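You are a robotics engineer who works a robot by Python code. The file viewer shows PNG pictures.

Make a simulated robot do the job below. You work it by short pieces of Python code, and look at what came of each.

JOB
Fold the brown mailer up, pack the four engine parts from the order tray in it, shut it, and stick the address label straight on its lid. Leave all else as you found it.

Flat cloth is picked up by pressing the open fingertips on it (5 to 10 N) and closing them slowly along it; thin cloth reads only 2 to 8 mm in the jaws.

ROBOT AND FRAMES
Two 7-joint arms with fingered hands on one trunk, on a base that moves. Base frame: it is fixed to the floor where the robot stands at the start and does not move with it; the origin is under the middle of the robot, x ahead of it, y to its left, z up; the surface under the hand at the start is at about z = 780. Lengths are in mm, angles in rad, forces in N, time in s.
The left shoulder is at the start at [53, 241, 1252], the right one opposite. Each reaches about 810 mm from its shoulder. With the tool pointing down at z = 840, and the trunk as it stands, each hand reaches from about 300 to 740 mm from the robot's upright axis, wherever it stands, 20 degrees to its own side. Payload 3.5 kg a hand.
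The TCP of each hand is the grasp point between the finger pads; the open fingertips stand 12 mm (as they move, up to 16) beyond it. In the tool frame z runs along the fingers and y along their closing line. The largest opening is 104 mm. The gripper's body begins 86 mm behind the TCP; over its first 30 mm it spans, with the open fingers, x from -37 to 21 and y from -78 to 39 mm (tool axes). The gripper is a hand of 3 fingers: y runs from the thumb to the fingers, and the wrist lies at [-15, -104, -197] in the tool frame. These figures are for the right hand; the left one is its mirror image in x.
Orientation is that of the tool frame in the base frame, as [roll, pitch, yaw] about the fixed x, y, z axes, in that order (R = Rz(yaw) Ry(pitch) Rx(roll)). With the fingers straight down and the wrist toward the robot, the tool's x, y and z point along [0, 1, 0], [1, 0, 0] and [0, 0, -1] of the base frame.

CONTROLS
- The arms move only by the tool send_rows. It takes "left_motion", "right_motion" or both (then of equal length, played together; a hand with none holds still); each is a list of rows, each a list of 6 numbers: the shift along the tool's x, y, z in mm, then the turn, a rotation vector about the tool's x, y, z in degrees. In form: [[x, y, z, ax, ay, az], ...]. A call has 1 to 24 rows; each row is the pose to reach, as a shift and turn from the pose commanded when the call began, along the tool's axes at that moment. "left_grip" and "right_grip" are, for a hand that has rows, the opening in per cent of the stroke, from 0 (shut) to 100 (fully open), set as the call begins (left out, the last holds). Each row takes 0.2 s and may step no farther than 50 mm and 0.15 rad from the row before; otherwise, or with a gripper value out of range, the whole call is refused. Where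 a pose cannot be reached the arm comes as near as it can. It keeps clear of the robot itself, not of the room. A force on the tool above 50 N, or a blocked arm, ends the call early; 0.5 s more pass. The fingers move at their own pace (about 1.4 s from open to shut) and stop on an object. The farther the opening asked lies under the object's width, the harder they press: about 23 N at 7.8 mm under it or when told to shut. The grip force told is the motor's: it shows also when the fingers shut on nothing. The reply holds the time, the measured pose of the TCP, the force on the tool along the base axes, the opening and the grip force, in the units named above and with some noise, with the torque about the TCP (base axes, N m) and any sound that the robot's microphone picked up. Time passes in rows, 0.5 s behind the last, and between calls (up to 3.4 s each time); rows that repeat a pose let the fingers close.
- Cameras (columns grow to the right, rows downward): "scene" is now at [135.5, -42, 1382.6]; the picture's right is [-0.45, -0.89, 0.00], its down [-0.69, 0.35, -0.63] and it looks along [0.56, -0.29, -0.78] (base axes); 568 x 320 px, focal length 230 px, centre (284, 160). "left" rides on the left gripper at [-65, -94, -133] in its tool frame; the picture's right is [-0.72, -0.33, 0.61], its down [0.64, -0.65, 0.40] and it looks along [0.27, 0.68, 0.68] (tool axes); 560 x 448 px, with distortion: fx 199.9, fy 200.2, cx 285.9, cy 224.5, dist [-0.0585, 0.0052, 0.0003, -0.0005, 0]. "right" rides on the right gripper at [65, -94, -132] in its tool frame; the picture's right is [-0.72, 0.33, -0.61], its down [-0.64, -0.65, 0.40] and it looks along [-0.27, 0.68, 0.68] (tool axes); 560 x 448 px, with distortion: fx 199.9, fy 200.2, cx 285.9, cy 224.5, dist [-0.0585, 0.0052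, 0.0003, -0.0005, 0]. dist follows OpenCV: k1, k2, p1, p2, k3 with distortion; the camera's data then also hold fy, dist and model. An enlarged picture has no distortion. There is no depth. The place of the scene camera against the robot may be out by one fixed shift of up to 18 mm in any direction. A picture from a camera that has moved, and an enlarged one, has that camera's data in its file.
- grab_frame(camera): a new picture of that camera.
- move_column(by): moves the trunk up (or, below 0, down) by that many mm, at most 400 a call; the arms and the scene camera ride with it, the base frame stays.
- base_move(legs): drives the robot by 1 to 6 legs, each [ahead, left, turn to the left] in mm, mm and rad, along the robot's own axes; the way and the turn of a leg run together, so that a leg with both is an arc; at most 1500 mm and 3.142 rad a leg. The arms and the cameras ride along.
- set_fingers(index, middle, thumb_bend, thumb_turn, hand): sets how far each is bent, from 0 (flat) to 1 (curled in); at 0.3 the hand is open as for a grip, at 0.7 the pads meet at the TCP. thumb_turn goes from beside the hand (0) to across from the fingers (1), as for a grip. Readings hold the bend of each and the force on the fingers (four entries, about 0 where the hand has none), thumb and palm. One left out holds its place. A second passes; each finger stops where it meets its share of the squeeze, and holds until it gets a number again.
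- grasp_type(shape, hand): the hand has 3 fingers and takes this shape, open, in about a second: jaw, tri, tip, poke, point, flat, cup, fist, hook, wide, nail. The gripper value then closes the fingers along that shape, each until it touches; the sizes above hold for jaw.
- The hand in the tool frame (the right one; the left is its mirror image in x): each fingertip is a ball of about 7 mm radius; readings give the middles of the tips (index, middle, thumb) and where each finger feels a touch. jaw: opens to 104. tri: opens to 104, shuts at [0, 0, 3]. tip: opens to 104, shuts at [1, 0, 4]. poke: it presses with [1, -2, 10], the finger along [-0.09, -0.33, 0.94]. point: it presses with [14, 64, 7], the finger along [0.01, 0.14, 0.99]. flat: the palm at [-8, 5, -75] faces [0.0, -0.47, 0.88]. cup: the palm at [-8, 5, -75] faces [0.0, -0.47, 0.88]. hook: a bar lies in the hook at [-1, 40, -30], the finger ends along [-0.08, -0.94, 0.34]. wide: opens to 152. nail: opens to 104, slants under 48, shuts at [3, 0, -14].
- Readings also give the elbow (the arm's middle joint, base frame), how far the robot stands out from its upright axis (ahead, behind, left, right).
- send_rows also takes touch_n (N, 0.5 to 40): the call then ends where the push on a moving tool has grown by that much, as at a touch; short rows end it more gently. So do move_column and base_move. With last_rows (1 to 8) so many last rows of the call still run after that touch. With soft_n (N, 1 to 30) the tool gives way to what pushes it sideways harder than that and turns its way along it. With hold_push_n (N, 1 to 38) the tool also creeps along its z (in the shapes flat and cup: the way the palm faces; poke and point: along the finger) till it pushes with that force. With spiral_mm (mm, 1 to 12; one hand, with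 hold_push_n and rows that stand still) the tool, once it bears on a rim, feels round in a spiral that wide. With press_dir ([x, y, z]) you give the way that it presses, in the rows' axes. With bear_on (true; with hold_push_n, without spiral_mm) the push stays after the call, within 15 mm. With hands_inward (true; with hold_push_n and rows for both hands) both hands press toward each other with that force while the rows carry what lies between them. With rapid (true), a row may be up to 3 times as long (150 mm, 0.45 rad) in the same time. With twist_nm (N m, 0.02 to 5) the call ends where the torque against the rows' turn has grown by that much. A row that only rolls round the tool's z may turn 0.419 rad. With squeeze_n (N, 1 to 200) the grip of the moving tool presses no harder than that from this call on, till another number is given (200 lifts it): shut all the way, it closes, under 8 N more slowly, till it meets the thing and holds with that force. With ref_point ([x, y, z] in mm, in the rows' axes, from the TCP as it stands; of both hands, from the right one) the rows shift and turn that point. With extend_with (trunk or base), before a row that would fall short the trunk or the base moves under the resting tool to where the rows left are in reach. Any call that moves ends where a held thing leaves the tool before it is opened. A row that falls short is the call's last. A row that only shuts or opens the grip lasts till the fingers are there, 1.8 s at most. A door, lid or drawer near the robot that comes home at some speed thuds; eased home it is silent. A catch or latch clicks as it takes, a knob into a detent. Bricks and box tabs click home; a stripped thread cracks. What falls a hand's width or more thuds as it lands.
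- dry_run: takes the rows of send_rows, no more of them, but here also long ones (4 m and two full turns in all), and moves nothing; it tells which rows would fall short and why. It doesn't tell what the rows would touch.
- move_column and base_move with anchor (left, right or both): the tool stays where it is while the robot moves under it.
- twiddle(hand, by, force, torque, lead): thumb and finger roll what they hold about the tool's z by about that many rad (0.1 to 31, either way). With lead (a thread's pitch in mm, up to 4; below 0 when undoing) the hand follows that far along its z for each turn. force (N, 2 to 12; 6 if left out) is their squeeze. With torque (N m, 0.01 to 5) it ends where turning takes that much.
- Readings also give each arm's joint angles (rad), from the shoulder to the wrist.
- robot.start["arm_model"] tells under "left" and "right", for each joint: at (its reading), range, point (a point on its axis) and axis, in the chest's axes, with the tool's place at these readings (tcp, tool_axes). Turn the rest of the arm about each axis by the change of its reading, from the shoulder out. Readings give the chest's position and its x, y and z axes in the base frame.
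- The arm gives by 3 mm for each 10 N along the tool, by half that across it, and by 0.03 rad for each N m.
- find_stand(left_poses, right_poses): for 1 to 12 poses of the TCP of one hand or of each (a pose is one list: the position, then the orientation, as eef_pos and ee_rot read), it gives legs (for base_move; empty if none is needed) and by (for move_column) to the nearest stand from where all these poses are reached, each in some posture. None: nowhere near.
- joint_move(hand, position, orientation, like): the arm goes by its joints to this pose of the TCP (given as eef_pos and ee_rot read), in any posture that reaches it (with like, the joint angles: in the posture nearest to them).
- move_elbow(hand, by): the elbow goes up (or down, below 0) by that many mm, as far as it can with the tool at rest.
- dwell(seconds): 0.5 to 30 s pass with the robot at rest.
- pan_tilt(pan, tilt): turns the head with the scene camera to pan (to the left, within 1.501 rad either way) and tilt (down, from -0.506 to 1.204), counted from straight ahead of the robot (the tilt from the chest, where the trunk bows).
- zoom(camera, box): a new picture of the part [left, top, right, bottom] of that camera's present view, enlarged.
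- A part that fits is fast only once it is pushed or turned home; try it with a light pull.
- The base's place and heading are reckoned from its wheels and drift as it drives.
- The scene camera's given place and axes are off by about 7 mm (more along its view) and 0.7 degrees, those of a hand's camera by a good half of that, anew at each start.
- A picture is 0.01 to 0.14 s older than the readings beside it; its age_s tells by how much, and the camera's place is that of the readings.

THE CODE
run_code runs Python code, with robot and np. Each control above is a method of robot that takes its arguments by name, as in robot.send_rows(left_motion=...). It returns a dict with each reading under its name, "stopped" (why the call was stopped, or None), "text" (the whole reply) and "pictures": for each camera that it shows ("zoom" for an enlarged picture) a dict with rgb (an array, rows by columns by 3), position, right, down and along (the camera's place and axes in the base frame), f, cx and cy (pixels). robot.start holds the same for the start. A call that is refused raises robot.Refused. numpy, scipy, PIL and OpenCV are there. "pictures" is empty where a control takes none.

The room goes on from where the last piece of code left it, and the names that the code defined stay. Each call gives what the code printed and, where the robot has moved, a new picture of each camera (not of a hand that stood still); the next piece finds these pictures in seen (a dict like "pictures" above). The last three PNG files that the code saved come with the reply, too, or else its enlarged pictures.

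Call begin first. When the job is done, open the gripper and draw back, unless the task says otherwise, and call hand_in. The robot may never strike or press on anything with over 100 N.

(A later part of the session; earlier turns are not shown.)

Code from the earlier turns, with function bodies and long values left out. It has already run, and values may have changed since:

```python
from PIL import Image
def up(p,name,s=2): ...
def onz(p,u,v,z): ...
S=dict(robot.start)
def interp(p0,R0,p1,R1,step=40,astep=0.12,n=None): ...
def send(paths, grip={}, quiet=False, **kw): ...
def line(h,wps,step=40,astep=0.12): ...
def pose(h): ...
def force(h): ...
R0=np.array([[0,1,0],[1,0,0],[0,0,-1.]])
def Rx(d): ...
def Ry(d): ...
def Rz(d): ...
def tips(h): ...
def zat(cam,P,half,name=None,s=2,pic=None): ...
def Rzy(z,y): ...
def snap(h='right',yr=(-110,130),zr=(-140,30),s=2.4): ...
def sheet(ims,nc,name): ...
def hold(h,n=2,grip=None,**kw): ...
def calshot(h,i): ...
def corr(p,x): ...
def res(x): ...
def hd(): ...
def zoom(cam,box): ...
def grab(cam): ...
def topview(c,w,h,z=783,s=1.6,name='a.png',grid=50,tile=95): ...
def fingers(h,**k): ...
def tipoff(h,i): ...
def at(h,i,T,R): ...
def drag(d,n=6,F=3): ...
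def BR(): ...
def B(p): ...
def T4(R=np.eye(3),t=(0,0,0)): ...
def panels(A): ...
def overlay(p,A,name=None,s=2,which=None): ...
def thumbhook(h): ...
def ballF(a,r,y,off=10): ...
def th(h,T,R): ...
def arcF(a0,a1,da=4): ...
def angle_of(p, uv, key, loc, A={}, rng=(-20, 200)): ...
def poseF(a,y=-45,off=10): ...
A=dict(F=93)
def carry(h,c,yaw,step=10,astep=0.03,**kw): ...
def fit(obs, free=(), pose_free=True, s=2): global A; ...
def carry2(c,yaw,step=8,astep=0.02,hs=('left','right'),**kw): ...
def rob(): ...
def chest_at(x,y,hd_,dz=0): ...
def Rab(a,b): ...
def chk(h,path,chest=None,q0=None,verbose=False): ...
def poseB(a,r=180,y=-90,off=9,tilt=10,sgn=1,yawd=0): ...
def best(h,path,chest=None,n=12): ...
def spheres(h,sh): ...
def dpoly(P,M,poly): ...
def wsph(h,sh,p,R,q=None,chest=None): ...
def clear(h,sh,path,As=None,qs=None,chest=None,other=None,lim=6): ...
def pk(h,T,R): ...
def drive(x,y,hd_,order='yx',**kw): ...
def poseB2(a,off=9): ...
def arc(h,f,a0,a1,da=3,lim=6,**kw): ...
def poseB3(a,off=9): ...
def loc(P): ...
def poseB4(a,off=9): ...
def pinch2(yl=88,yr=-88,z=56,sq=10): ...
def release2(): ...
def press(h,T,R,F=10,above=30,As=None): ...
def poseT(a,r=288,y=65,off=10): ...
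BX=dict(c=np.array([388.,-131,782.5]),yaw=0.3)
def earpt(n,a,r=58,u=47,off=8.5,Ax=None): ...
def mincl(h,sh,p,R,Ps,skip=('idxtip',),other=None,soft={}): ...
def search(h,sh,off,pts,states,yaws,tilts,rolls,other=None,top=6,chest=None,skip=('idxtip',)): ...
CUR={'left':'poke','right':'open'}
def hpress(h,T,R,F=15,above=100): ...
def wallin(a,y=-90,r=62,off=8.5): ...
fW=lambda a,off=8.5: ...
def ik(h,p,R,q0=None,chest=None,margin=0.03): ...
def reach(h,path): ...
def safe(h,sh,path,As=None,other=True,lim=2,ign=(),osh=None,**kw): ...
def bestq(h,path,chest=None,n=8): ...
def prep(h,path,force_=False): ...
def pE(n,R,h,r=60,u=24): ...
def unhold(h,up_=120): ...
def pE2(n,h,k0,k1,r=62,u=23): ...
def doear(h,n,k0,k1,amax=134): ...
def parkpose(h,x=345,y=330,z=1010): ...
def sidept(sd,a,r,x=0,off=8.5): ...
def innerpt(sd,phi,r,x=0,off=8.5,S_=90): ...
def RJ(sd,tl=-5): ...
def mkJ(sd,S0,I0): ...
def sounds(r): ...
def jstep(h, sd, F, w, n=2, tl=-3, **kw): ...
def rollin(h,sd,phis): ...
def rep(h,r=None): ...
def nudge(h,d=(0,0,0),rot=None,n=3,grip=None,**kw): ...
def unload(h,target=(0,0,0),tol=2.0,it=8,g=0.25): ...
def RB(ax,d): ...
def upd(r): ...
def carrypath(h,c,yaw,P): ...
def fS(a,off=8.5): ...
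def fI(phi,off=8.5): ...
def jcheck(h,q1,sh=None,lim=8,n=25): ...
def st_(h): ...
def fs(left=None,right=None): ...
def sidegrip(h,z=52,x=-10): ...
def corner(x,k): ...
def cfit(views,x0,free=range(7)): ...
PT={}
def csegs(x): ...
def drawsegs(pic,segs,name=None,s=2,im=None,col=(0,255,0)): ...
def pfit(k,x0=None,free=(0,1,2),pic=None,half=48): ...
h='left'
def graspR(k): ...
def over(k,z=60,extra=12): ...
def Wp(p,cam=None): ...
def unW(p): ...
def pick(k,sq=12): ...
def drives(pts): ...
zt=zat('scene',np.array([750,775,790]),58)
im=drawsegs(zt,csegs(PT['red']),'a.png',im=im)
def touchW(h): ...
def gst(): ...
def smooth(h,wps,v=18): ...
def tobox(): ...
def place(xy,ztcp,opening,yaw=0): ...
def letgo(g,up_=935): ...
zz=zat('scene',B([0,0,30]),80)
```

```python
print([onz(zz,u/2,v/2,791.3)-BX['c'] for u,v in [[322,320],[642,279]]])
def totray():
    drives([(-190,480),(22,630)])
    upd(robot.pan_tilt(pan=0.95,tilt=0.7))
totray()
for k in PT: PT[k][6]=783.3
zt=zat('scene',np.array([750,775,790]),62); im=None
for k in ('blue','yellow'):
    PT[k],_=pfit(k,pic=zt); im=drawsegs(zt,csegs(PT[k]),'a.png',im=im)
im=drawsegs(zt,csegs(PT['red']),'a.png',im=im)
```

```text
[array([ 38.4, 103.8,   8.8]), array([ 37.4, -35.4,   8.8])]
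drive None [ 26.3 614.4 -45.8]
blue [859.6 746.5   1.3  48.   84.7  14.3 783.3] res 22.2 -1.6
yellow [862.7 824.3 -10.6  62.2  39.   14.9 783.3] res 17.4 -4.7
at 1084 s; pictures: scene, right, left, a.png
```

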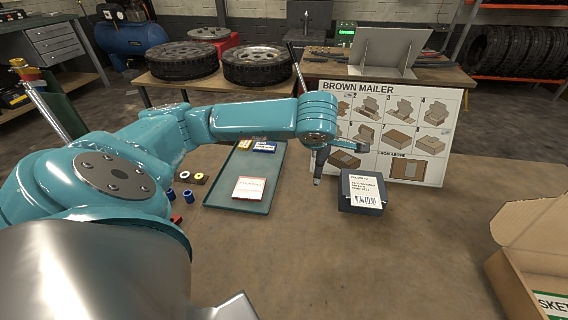

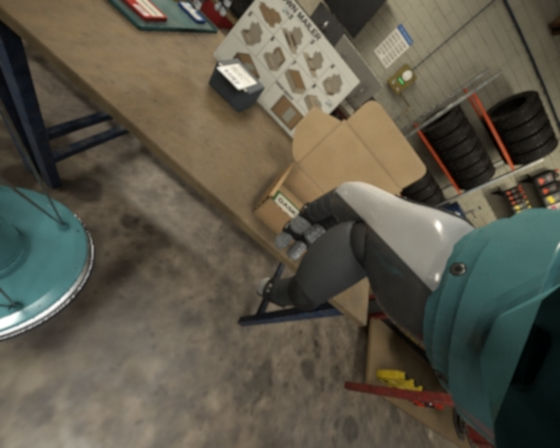

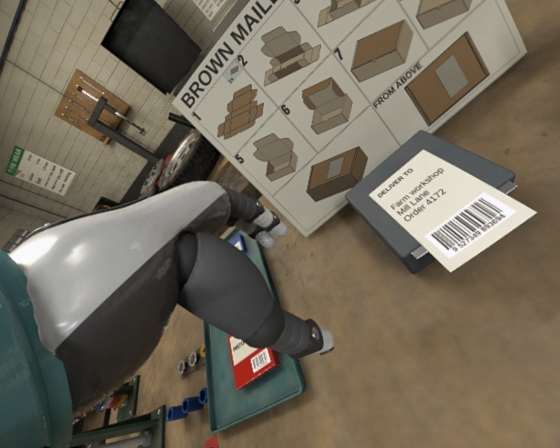

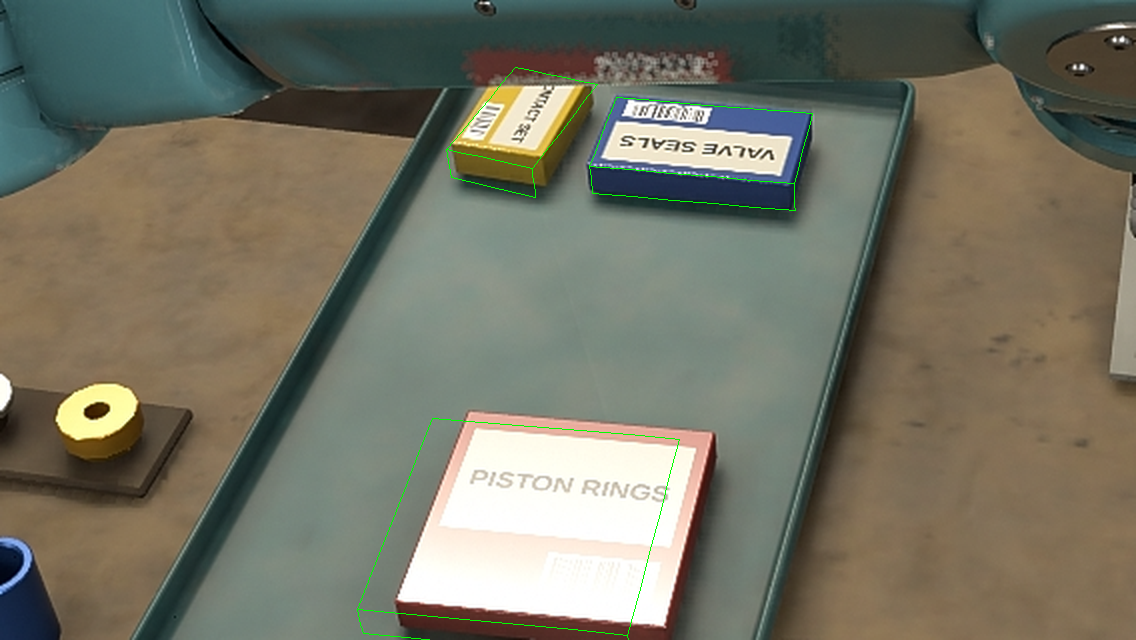

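```python
x,e=cfit([(zt,dict(BL=(468,410),BR=(716,432),FR=(668,627),FL=(396,600)))],PT['red'],(0,1,2)); print(x,e); PT['red']=x
DX=-4.0   # the camera reads the tray about this much too far
def over(k,z=60,extra=12,dy=-1.0):
    x=PT[k]; R=Ry(-1.0)@graspR(k); P=np.array([x[0]+DX,x[1]+dy,x[6]+12]); g=min(100,(x[3]+extra)/1.04)
    hold(h,1,g,squeeze_n=200); CUR[h]=float(g); p0=pose(h)[0]
    wps=[(np.array([620,680,930.]),R)] if p0[1]<660 else []
    safe(h,CUR[h],line(h,wps+[(np.r_[P[:2],880],R),(P+[0,0,z],R)],step=35))
    p0,_=pose(h); send({h:[(P+[0,0,z],R)]*2},quiet=True)
    return P,R
def down(k):
    p0,R=pose(h); x=PT[k]
    r=send({h:interp(p0,R,np.r_[p0[:2],x[6]+7],R,step=3)},touch_n=2,quiet=True); T=tips(h); print(bool(r['stopped']),T,S[h+'_finger forces'],touchW(h))
    return T[:,2].max()<x[6]+11
P,R=over('red',z=20,extra=14); print(down('red'))
zz=zat('scene',P,40,'a.png')
```

```text
[648.4 748.7   2.1  89.2  89.6  12.2 783.3] 0.4372851180918971
True [[702.1 745.4 792.8]
 [702.9 762.  792.2]
 [585.7 746.  791.9]] [0.1, 0.9, 0.1, 0.0, 0.0, 0.1] [None, [706.9, 759.0, 785.1], None]
True
at 1091 s; pictures: scene, left, a.png
```

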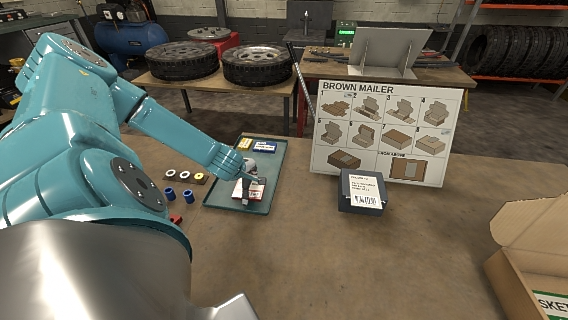

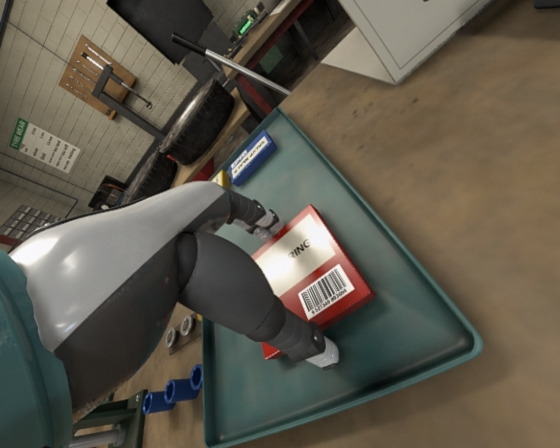

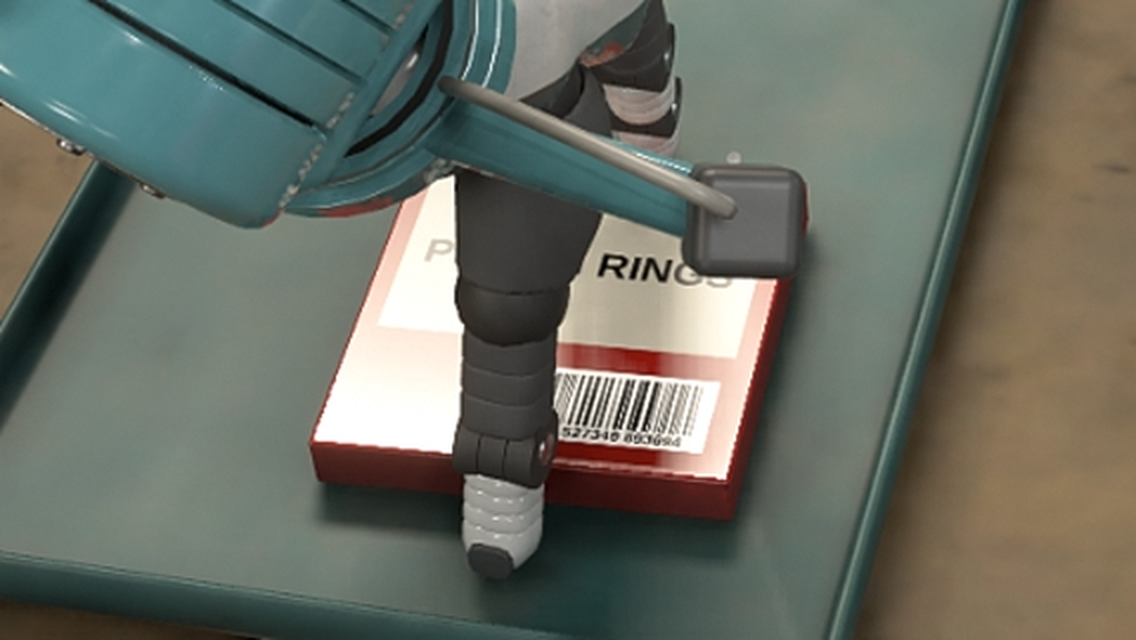

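```python
r=hold(h,8,0,hold_push_n=2,squeeze_n=12); gst(); print(touchW(h),tips(h)[:,2])
ims=[zoom('left',[240,230,400,358])['rgb']]
p0,R=pose(h); r=send({h:interp(p0,R,p0+[0,0,10],R,step=3)},quiet=True); gst()
ims.append(zoom('left',[240,230,400,358])['rgb'])
for i in range(2):
    r=upd(robot.dwell(seconds=4)); gst(); print(S[h+'_mean force']); ims.append(zoom('left',[240,230,400,358])['rgb'])
Image.fromarray(np.vstack([np.hstack(ims[:2]),np.hstack(ims[2:])])).save('a.png')
```

```text
t 1093.3 w 85.5 [8.2, 5.9, 0.0, 0.0, 12.8, 0.1] [[-6.0, 42.5, 4.5], [11.3, 45.4, 6.4], [-0.1, -47.5, -0.9]] [643. 748. 795.]
[[685.6, 744.3, 791.5], [687.8, 761.7, 789.6], [595.4, 746.4, 795.4]] [792.  792.  790.7]
t 1094.6 w 85.5 [8.1, 4.2, 0.1, 0.0, 12.3, 0.0] [[-6.2, 43.5, 3.8], [11.3, 42.3, 4.6], [0.3, -46.8, -0.8]] [644. 748. 805.]
t 1098.6 w 85.5 [8.1, 4.2, 0.0, 0.1, 12.4, 0.1] [[-5.8, 42.4, 3.6], [11.6, 42.6, 4.7], [-0.6, -47.3, -1.0]] [644. 748. 805.]
[0.1, 0.13, -0.7]
t 1102.6 w 85.5 [8.0, 4.5, 0.0, 0.0, 12.5, 0.0] [[-7.1, 42.5, 4.5], [11.4, 43.7, 4.2], [0.0, -46.7, -0.5]] [644. 748. 805.]
[-0.2, 0.08, -0.79]
at 1103 s; pictures: scene, left, a.png
```

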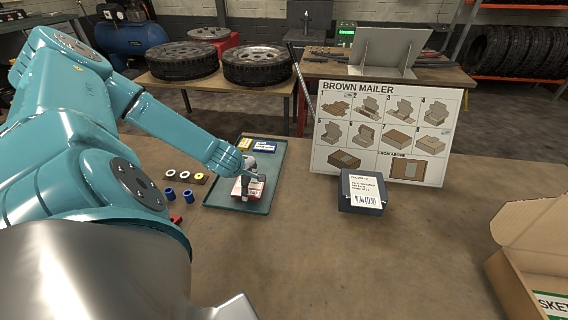

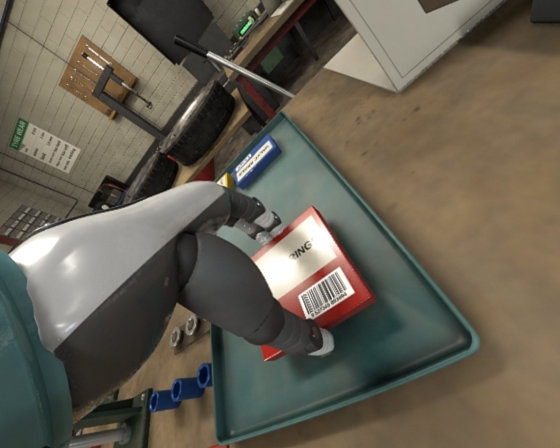

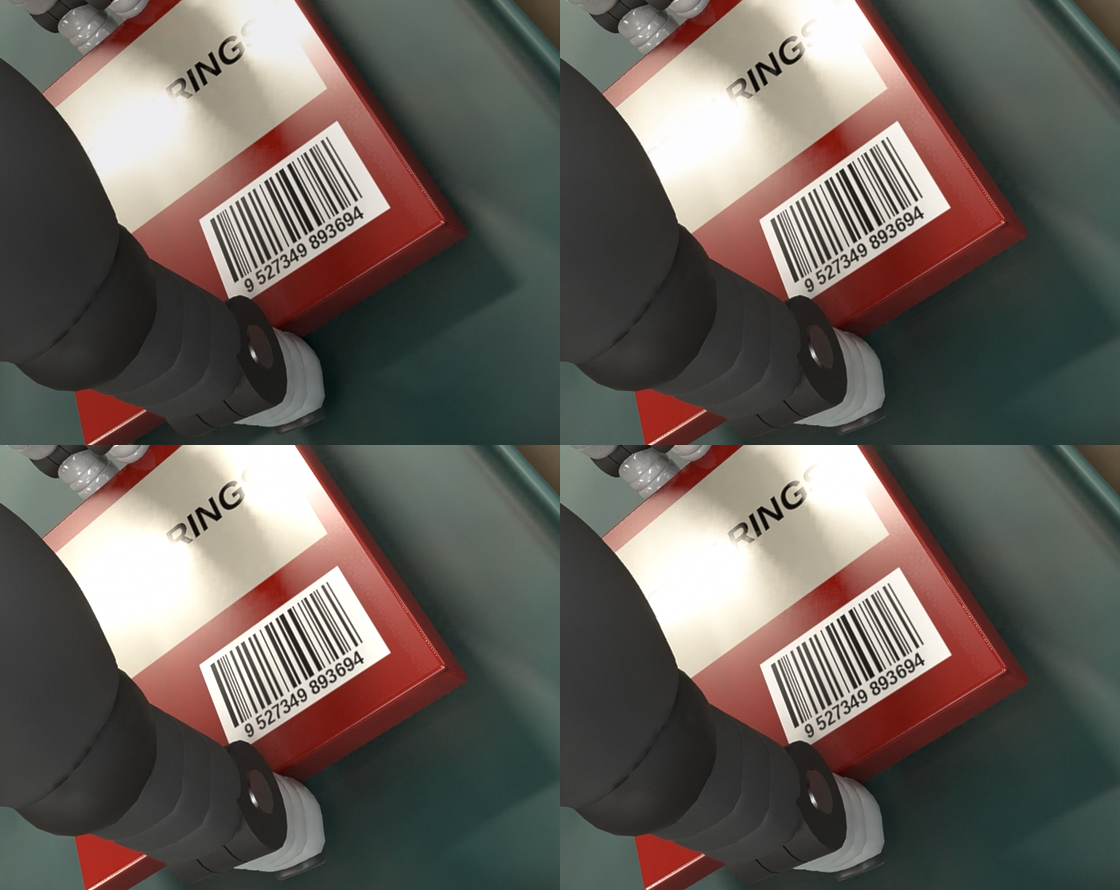

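```python
ims=[zoom('left',[240,230,400,358])['rgb']]
p0,R=pose(h); r=send({h:[(p0+[0,0,12],R),(p0,R),(p0+[0,0,12],R),(p0,R),(p0,R)]},quiet=True); gst(); ims.append(zoom('left',[240,230,400,358])['rgb'])
Image.fromarray(np.hstack(ims)).save('a.png'); print(np.abs(ims[0].astype(float)-ims[1]).mean())
```

```text
t 1104.1 w 85.5 [8.4, 4.2, 0.1, 0.1, 12.5, 0.1] [[-6.0, 43.3, 4.2], [11.1, 43.0, 4.1], [0.2, -47.2, -1.8]] [643. 748. 805.]
6.8537279293739966
at 1104 s; pictures: scene, a.png
```

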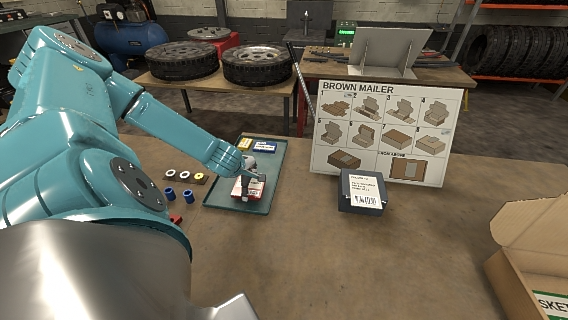

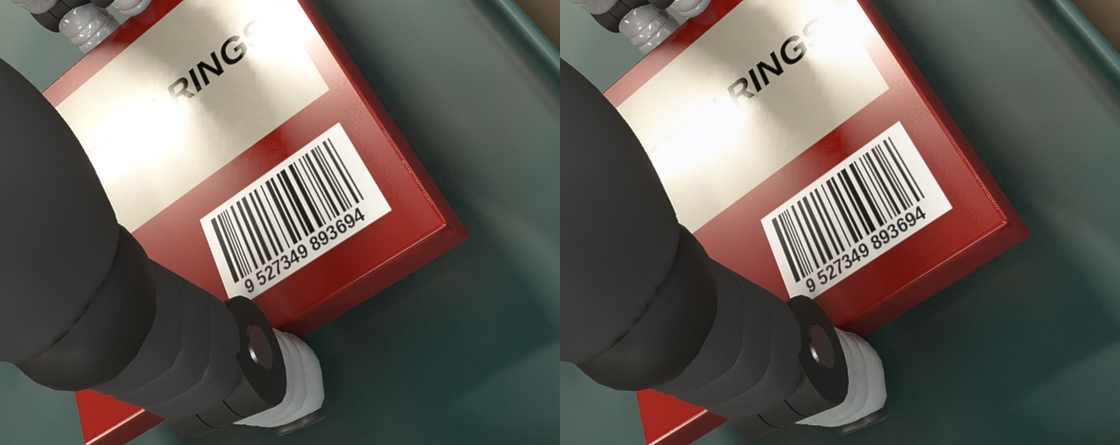

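```python
CUR[h]=86.
def tobox():
    p0,R=pose(h); R1=Ry(-1.0)@R0
    safe(h,CUR[h],smooth(h,[(np.r_[p0[:2]+[-5,0],850],None),(np.array([640,720,865.]),R1),(np.array([610,630,925.]),R1),(np.array([612,570,930.]),R1)],v=20)); gst()
    drives([(-190,470),(-190,110)])
    upd(robot.pan_tilt(pan=0.6,tilt=0.8)); gst()
tobox()
zz=zat('scene',B([0,0,60]),110); overlay(zz,A,'ov.png')
```

```text
t 1107.7 w 85.5 [8.3, 4.1, 0.0, 0.0, 12.5, 0.0] [[-5.9, 43.0, 4.4], [11.2, 42.9, 3.8], [0.0, -46.8, -0.7]] [613. 570. 929.]
drive None [-184.1  121.3  -45.7]
t 1113.0 w 85.5 [8.3, 4.1, 0.0, 0.0, 12.3, 0.1] [[-6.4, 43.3, 3.9], [11.6, 42.9, 4.4], [0.5, -47.6, -0.8]] [401.  67. 929.]
at 1113 s; pictures: scene, right, left, ov.png
```

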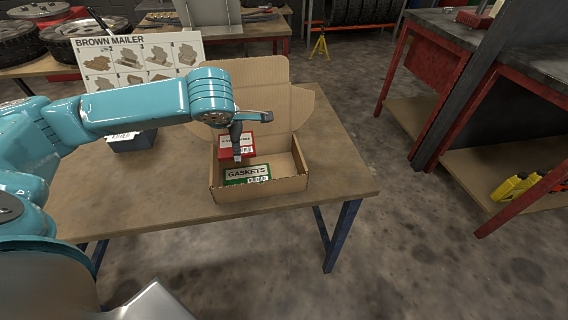

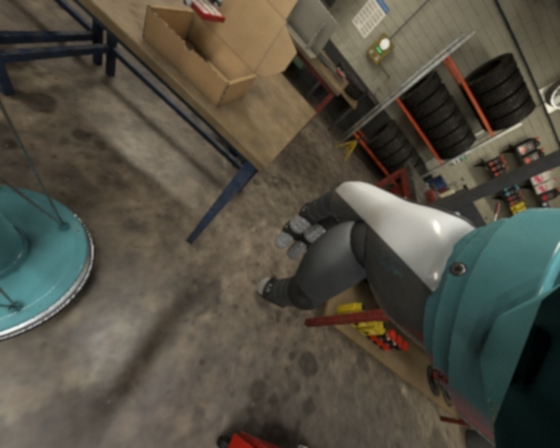

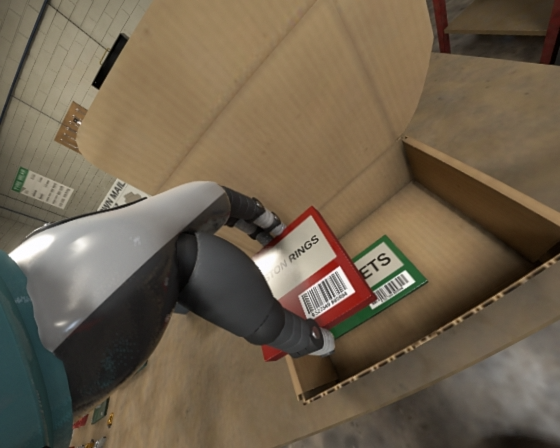

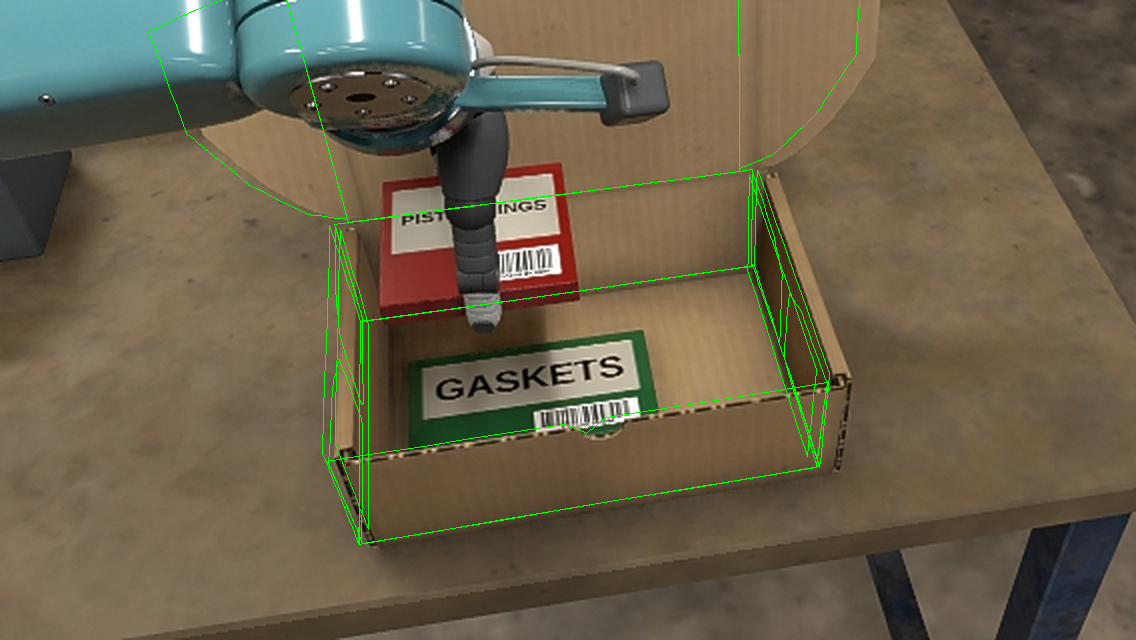

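```python
fit([(zz,'F',(-77,123),(343,463)),(zz,'F',(-77,-123),(847,386)),(zz,'base',(-82,125),(376,547)),(zz,'base',(-82,-125),(837,473)),(zz,'F',(-66.5,0),(602,437))])
def place(xy,ztcp,yaw=0):
    R=BR()@Rz(yaw)@Ry(-1.0)@R0; P=B([xy[0],xy[1],0]); p0,_=pose(h)
    safe(h,CUR[h],smooth(h,[(np.r_[P[:2],p0[2]],R),(np.r_[P[:2],ztcp+12],R)],v=16),lim=1)
    p0,R=pose(h); r=send({h:interp(p0,R,np.r_[P[:2],ztcp-5],R,step=2.5)},touch_n=1.8,quiet=True); print(bool(r['stopped']),loc(pose(h)[0]),force(h),touchW(h))
    return r
r=place((0,36),803)
if r['stopped'] and pose(h)[0][2]<808: letgo(95)
zz=zat('scene',B([0,0,30]),80); up(zz,'a.png')
```

```text
fit [412.2  20.7 782.5] -0.55 {} res [ 1.   0.3 -0.8  1.  -0.8 -0.4 -0.4 -0.6  0.9  0. ]
True [ 0.  35.2 20.5] [-0.3  1.1  0.8] [[454.7, 49.3, 799.4], [456.5, 66.2, 799.4], [365.3, 56.1, 804.6]]
None [-0.4 -0.3  0.4]
at 1123 s; pictures: scene, left, a.png
```

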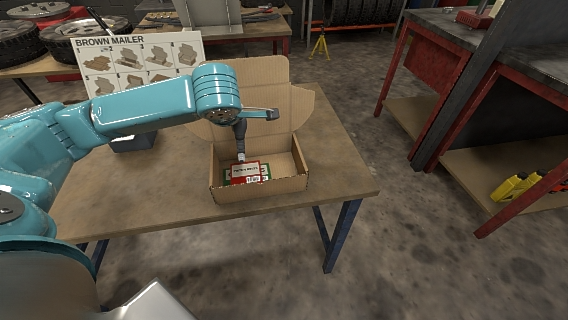

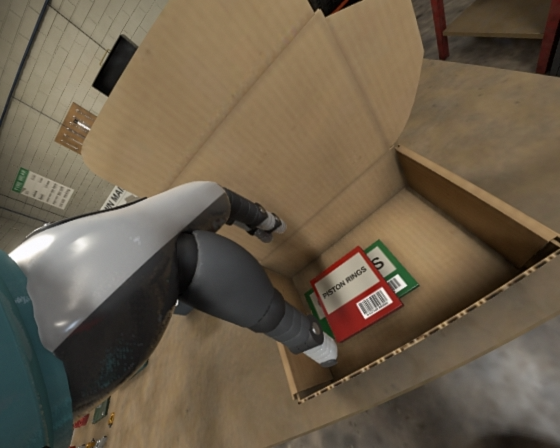

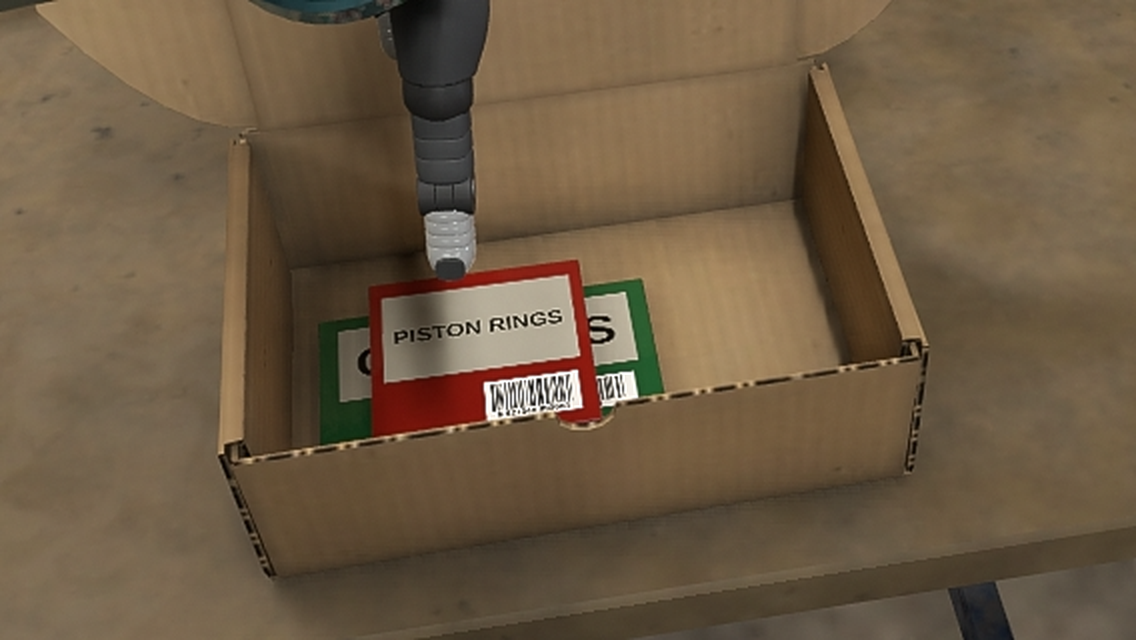

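```python
def totray():
    drives([(-190,470),(22,615)])
    upd(robot.pan_tilt(pan=0.95,tilt=0.7))
    safe(h,CUR[h],line(h,[(np.array([650,690,975.]),R0),(np.array([740,760,985.]),R0)],step=35))
totray()
zt=zat('scene',np.array([850,780,790]),40); im=None
for k in ('blue','yellow'):
    PT[k],_=pfit(k,pic=zt); im=drawsegs(zt,csegs(PT[k]),'a.png',im=im)
```

```text
drive None [ 15.5 603.1 -46.7]
blue [861.  738.6  -0.2  48.   84.7  14.3 783.3] res 1.2 -1.2
yellow [869.4 817.4  -4.6  62.2  39.   14.9 783.3] res 1.6 -1.6
at 1131 s; pictures: scene, right, left, a.png
```

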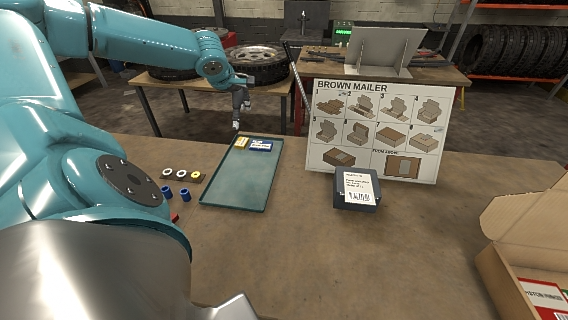

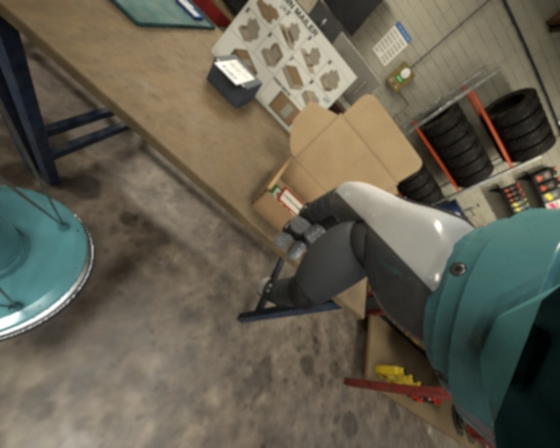

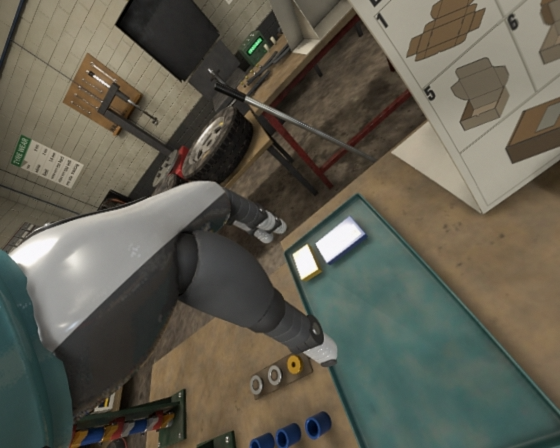

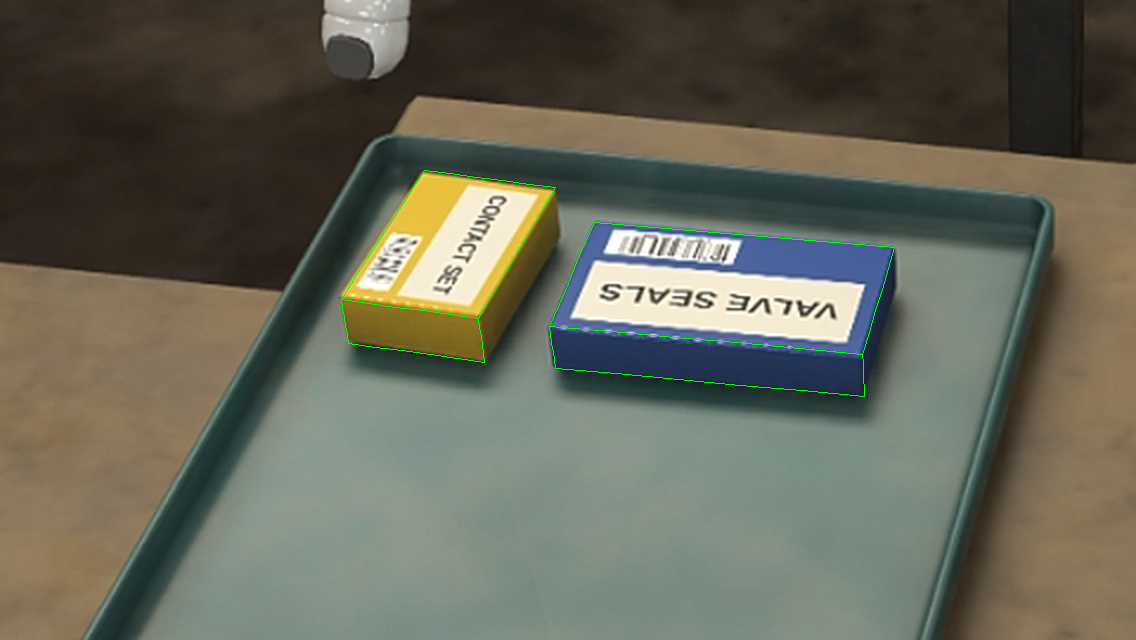

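```python
print([np.round(onz(zt,u/2,v/2,783.3)) for u,v in [(700,193),(1030,245),(385,165),(300,320)]])
P,R=over('blue',z=22,extra=16)
def grip(k):
    if not down(k): raise Exception('high')
    r=hold(h,8,0,hold_push_n=2,squeeze_n=12); gst(); print(touchW(h))
    ims=[zoom('left',[240,210,400,338])['rgb']]
    p0,R=pose(h); r=send({h:interp(p0,R,p0+[0,0,10],R,step=3)},quiet=True); gst()
    p0,R=pose(h); r=send({h:[(p0+[0,0,12],R),(p0,R),(p0+[0,0,12],R),(p0,R),(p0,R)]},quiet=True); r=upd(robot.dwell(seconds=2)); gst(); print(S[h+'_mean force'])
    ims.append(zoom('left',[240,210,400,338])['rgb']); Image.fromarray(np.hstack(ims)).save('a.png')
grip('blue')
```

```text
[array([923., 760., 783.]), array([911., 662., 783.]), array([924., 854., 783.]), array([848., 856., 783.])]
True [[897.3 730.8 793. ]
 [897.5 748.1 792.8]
 [818.4 737.2 793.6]] [0.1, 0.1, 0.1, 0.0, 0.5, 0.1] [None, None, [813.8, 732.9, 784.7]]
t 1139.8 w 43.4 [7.1, 4.8, 0.0, 0.0, 14.0, 0.0] [[-5.2, 22.5, 4.1], [11.4, 23.0, 4.4], [-1.2, -28.0, 3.8]] [858. 737. 797.]
[[880.8, 732.0, 793.1], [881.4, 748.6, 792.8], [830.3, 736.1, 792.5]]
t 1141.0 w 43.4 [7.3, 4.6, 0.1, 0.0, 11.9, 0.0] [[-5.3, 23.2, 3.9], [10.8, 21.8, 3.9], [0.1, -26.8, 3.1]] [859. 737. 805.]
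t 1144.2 w 43.4 [7.3, 4.9, 0.0, 0.0, 12.2, 0.0] [[-5.8, 23.0, 3.8], [11.8, 23.7, 3.7], [-1.4, -27.7, 2.5]] [857. 738. 805.]
[-0.03, -0.13, -0.32]
at 1144 s; pictures: scene, left, a.png
```

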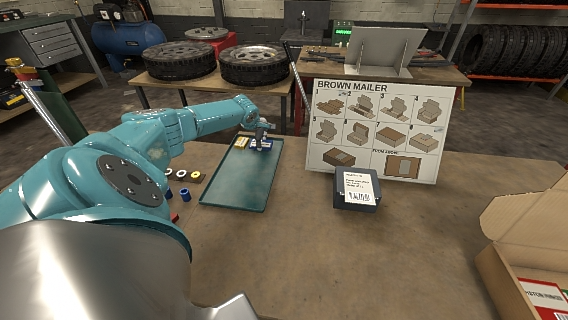

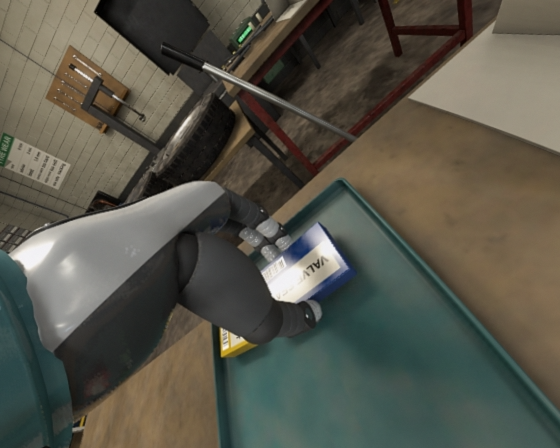

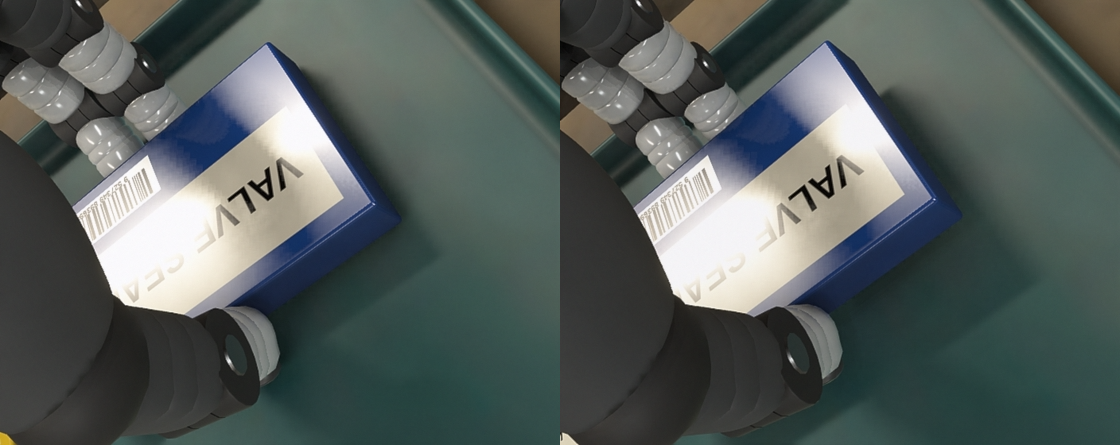

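```python
CUR[h]=45.
def tobox(dy=0):
    p0,R=pose(h); R1=Ry(-1.0)@R0
    safe(h,CUR[h],smooth(h,[(np.r_[p0[:2]+[-5,0],850],None),(np.array([640,705,865.]),R1),(np.array([605,615,925.]),R1),(np.array([605,555,930.]),R1)],v=20)); gst()
    drives([(-190,460),(-190,100+dy)])
    upd(robot.pan_tilt(pan=0.62,tilt=0.8)); gst()
tobox()
zz=zat('scene',B([0,0,60]),110); overlay(zz,A,'ov.png')
```

```text
t 1150.2 w 43.2 [7.0, 5.4, 0.1, 0.0, 12.3, 0.0] [[-5.8, 23.3, 3.6], [10.8, 22.9, 4.6], [0.4, -26.6, 2.8]] [606. 555. 931.]
drive None [-182.7  106.3  -47. ]
t 1155.5 w 43.3 [7.7, 4.3, 0.0, 0.1, 12.2, 0.0] [[-6.4, 23.1, 4.5], [11.9, 23.2, 2.9], [-1.4, -27.4, 2.6]] [404.  47. 931.]
at 1156 s; pictures: scene, right, left, ov.png
```

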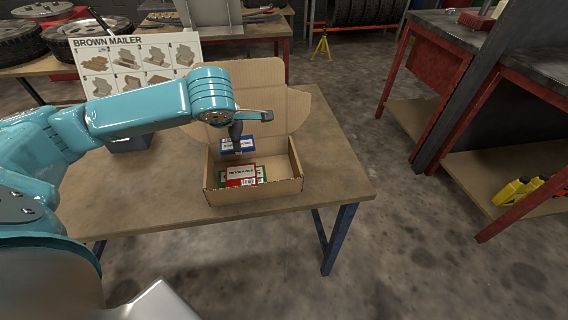

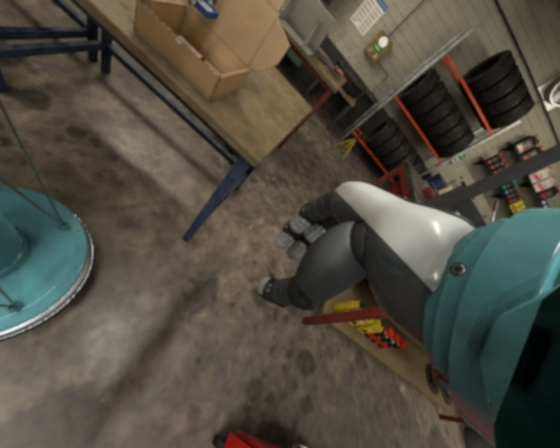

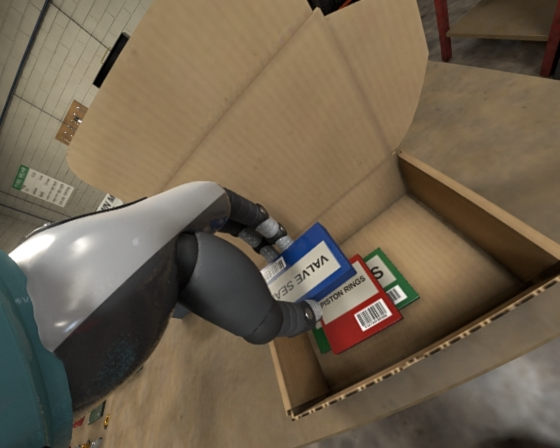

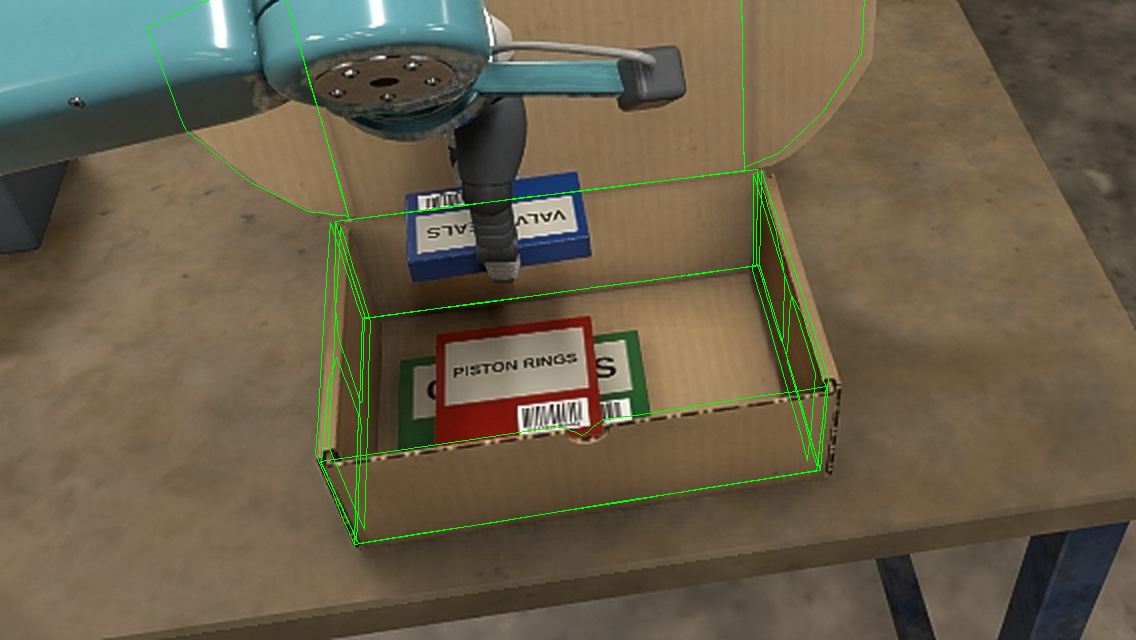

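```python
fit([(zz,'F',(-77,123),(324,465)),(zz,'F',(-77,-123),(837,392)),(zz,'base',(-82,125),(361,548)),(zz,'base',(-82,-125),(829,476)),(zz,'F',(-66.5,0),(587,441))])
r=place((0,35),815)
if r['stopped'] and pose(h)[0][2]<821: letgo(58)
zz=zat('scene',B([0,0,30]),80); up(zz,'a.png')
```

```text
fit [408.4  17.1 782.5] -1.04 {} res [ 1.4  0.3 -1.3  0.5 -0.6 -0.2 -0.8  0.2  1.2 -0.2]
True [ 0.6 34.  34.8] [ 0.3 -0.  -0.1] [[432.7, 45.3, 813.6], [432.7, 61.4, 813.5], [382.1, 51.1, 812.7]]
None [ 0.2  0.1 -1.1]
at 1165 s; pictures: scene, left, a.png
```

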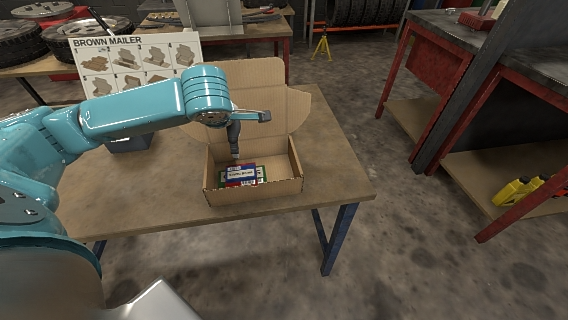

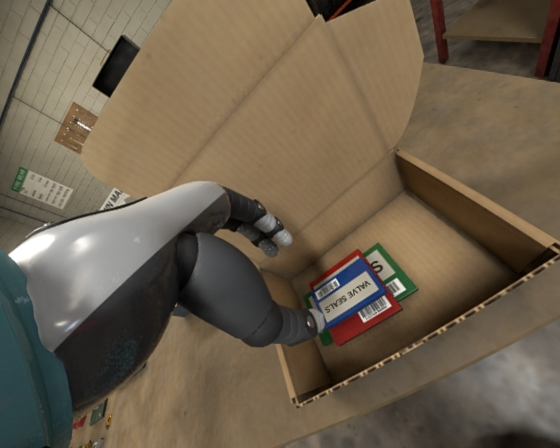

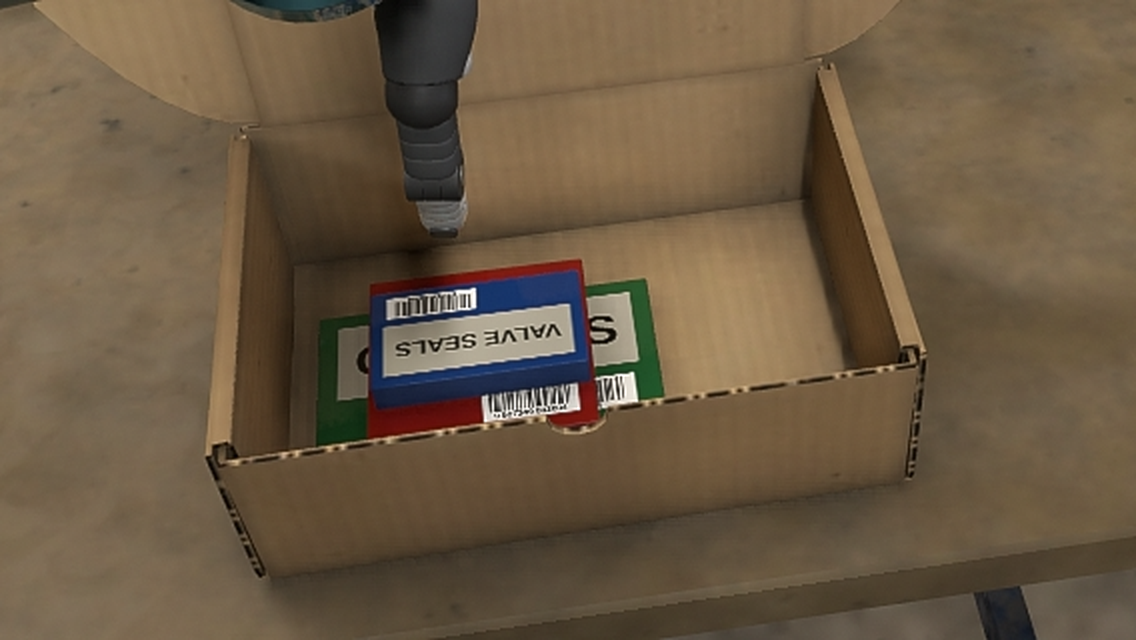

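```python
def totray():
    drives([(-190,460),(28,610)])
    upd(robot.pan_tilt(pan=0.97,tilt=0.7))
    safe(h,CUR[h],line(h,[(np.array([650,685,975.]),R0),(np.array([740,750,990.]),R0)],step=35))
totray()
zt=zat('scene',np.array([860,800,790]),35); im=None
for k in ('yellow',):
    PT[k],_=pfit(k,pic=zt); im=drawsegs(zt,csegs(PT[k]),'a.png',im=im)
```

```text
drive None [ 26.6 597.6 -47.2]
yellow [875.1 811.2  -5.5  62.2  39.   14.9 783.3] res 2.0 -1.6
at 1172 s; pictures: scene, right, left, a.png
```

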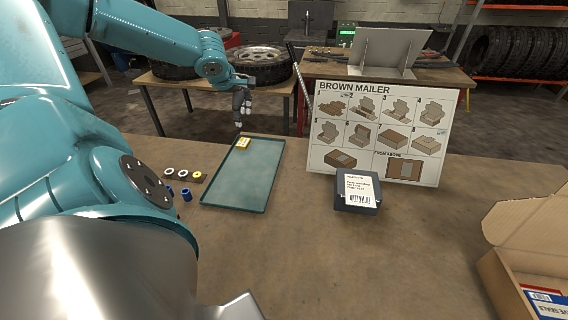

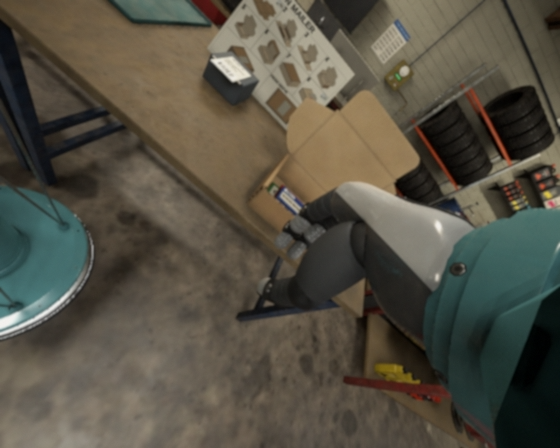

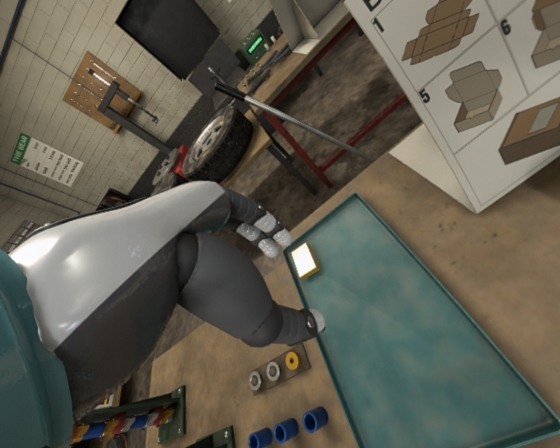

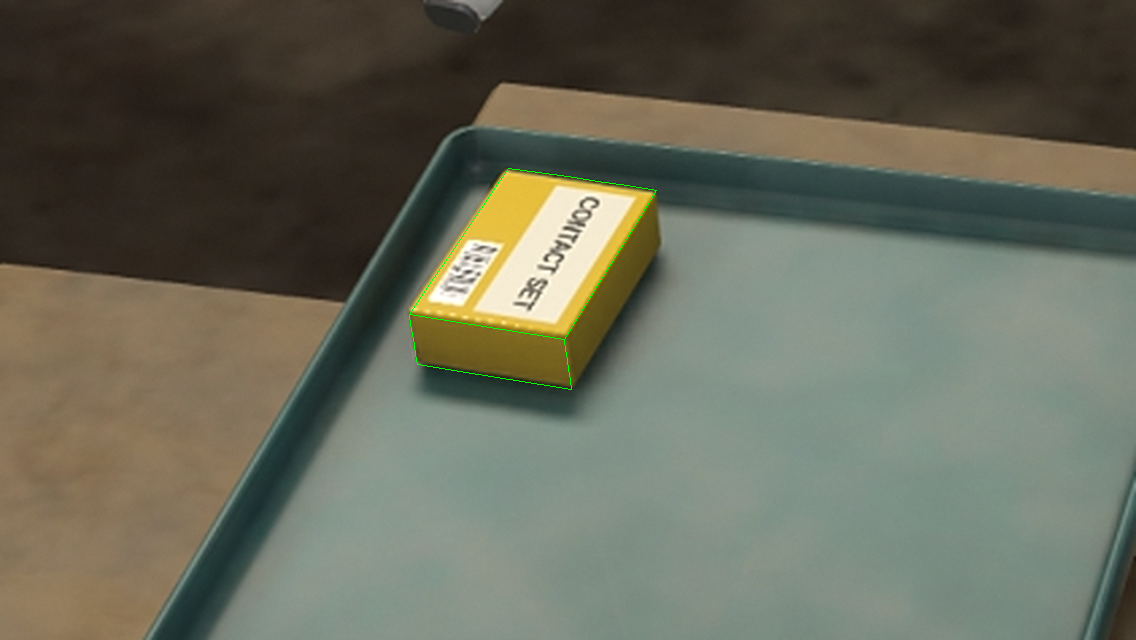

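```python
print([np.round(onz(zt,u/2,v/2,783.3)) for u,v in [(700,190),(490,165)]],corner(PT['yellow'],'bl'),corner(PT['yellow'],'br'))
P,R=over('yellow',z=22,extra=10,dy=-2)
grip('yellow')
```

```text
[array([926., 785., 783.]), array([929., 841., 783.])] [908.  827.7 783.3] [904.3 788.8 783.3]
True [[913.1 797.1 796.6]
 [916.8 814.  797.5]
 [827.3 810.5 796.4]] [0.0, 0.1, 0.0, 0.1, 0.0, 0.0] [[893.6, 798.0, 797.0], [895.0, 814.7, 796.7], [845.7, 808.5, 796.5]]
Traceback (most recent call last):
  File "code161", line 3, in <module>
    grip('yellow')
    ~~~~^^^^^^^^^^
  File "code157", line 4, in grip
    if not down(k): raise Exception('high')
                    ^^^^^^^^^^^^^^^^^^^^^^^
Exception: high
at 1178 s; pictures: scene, left
```

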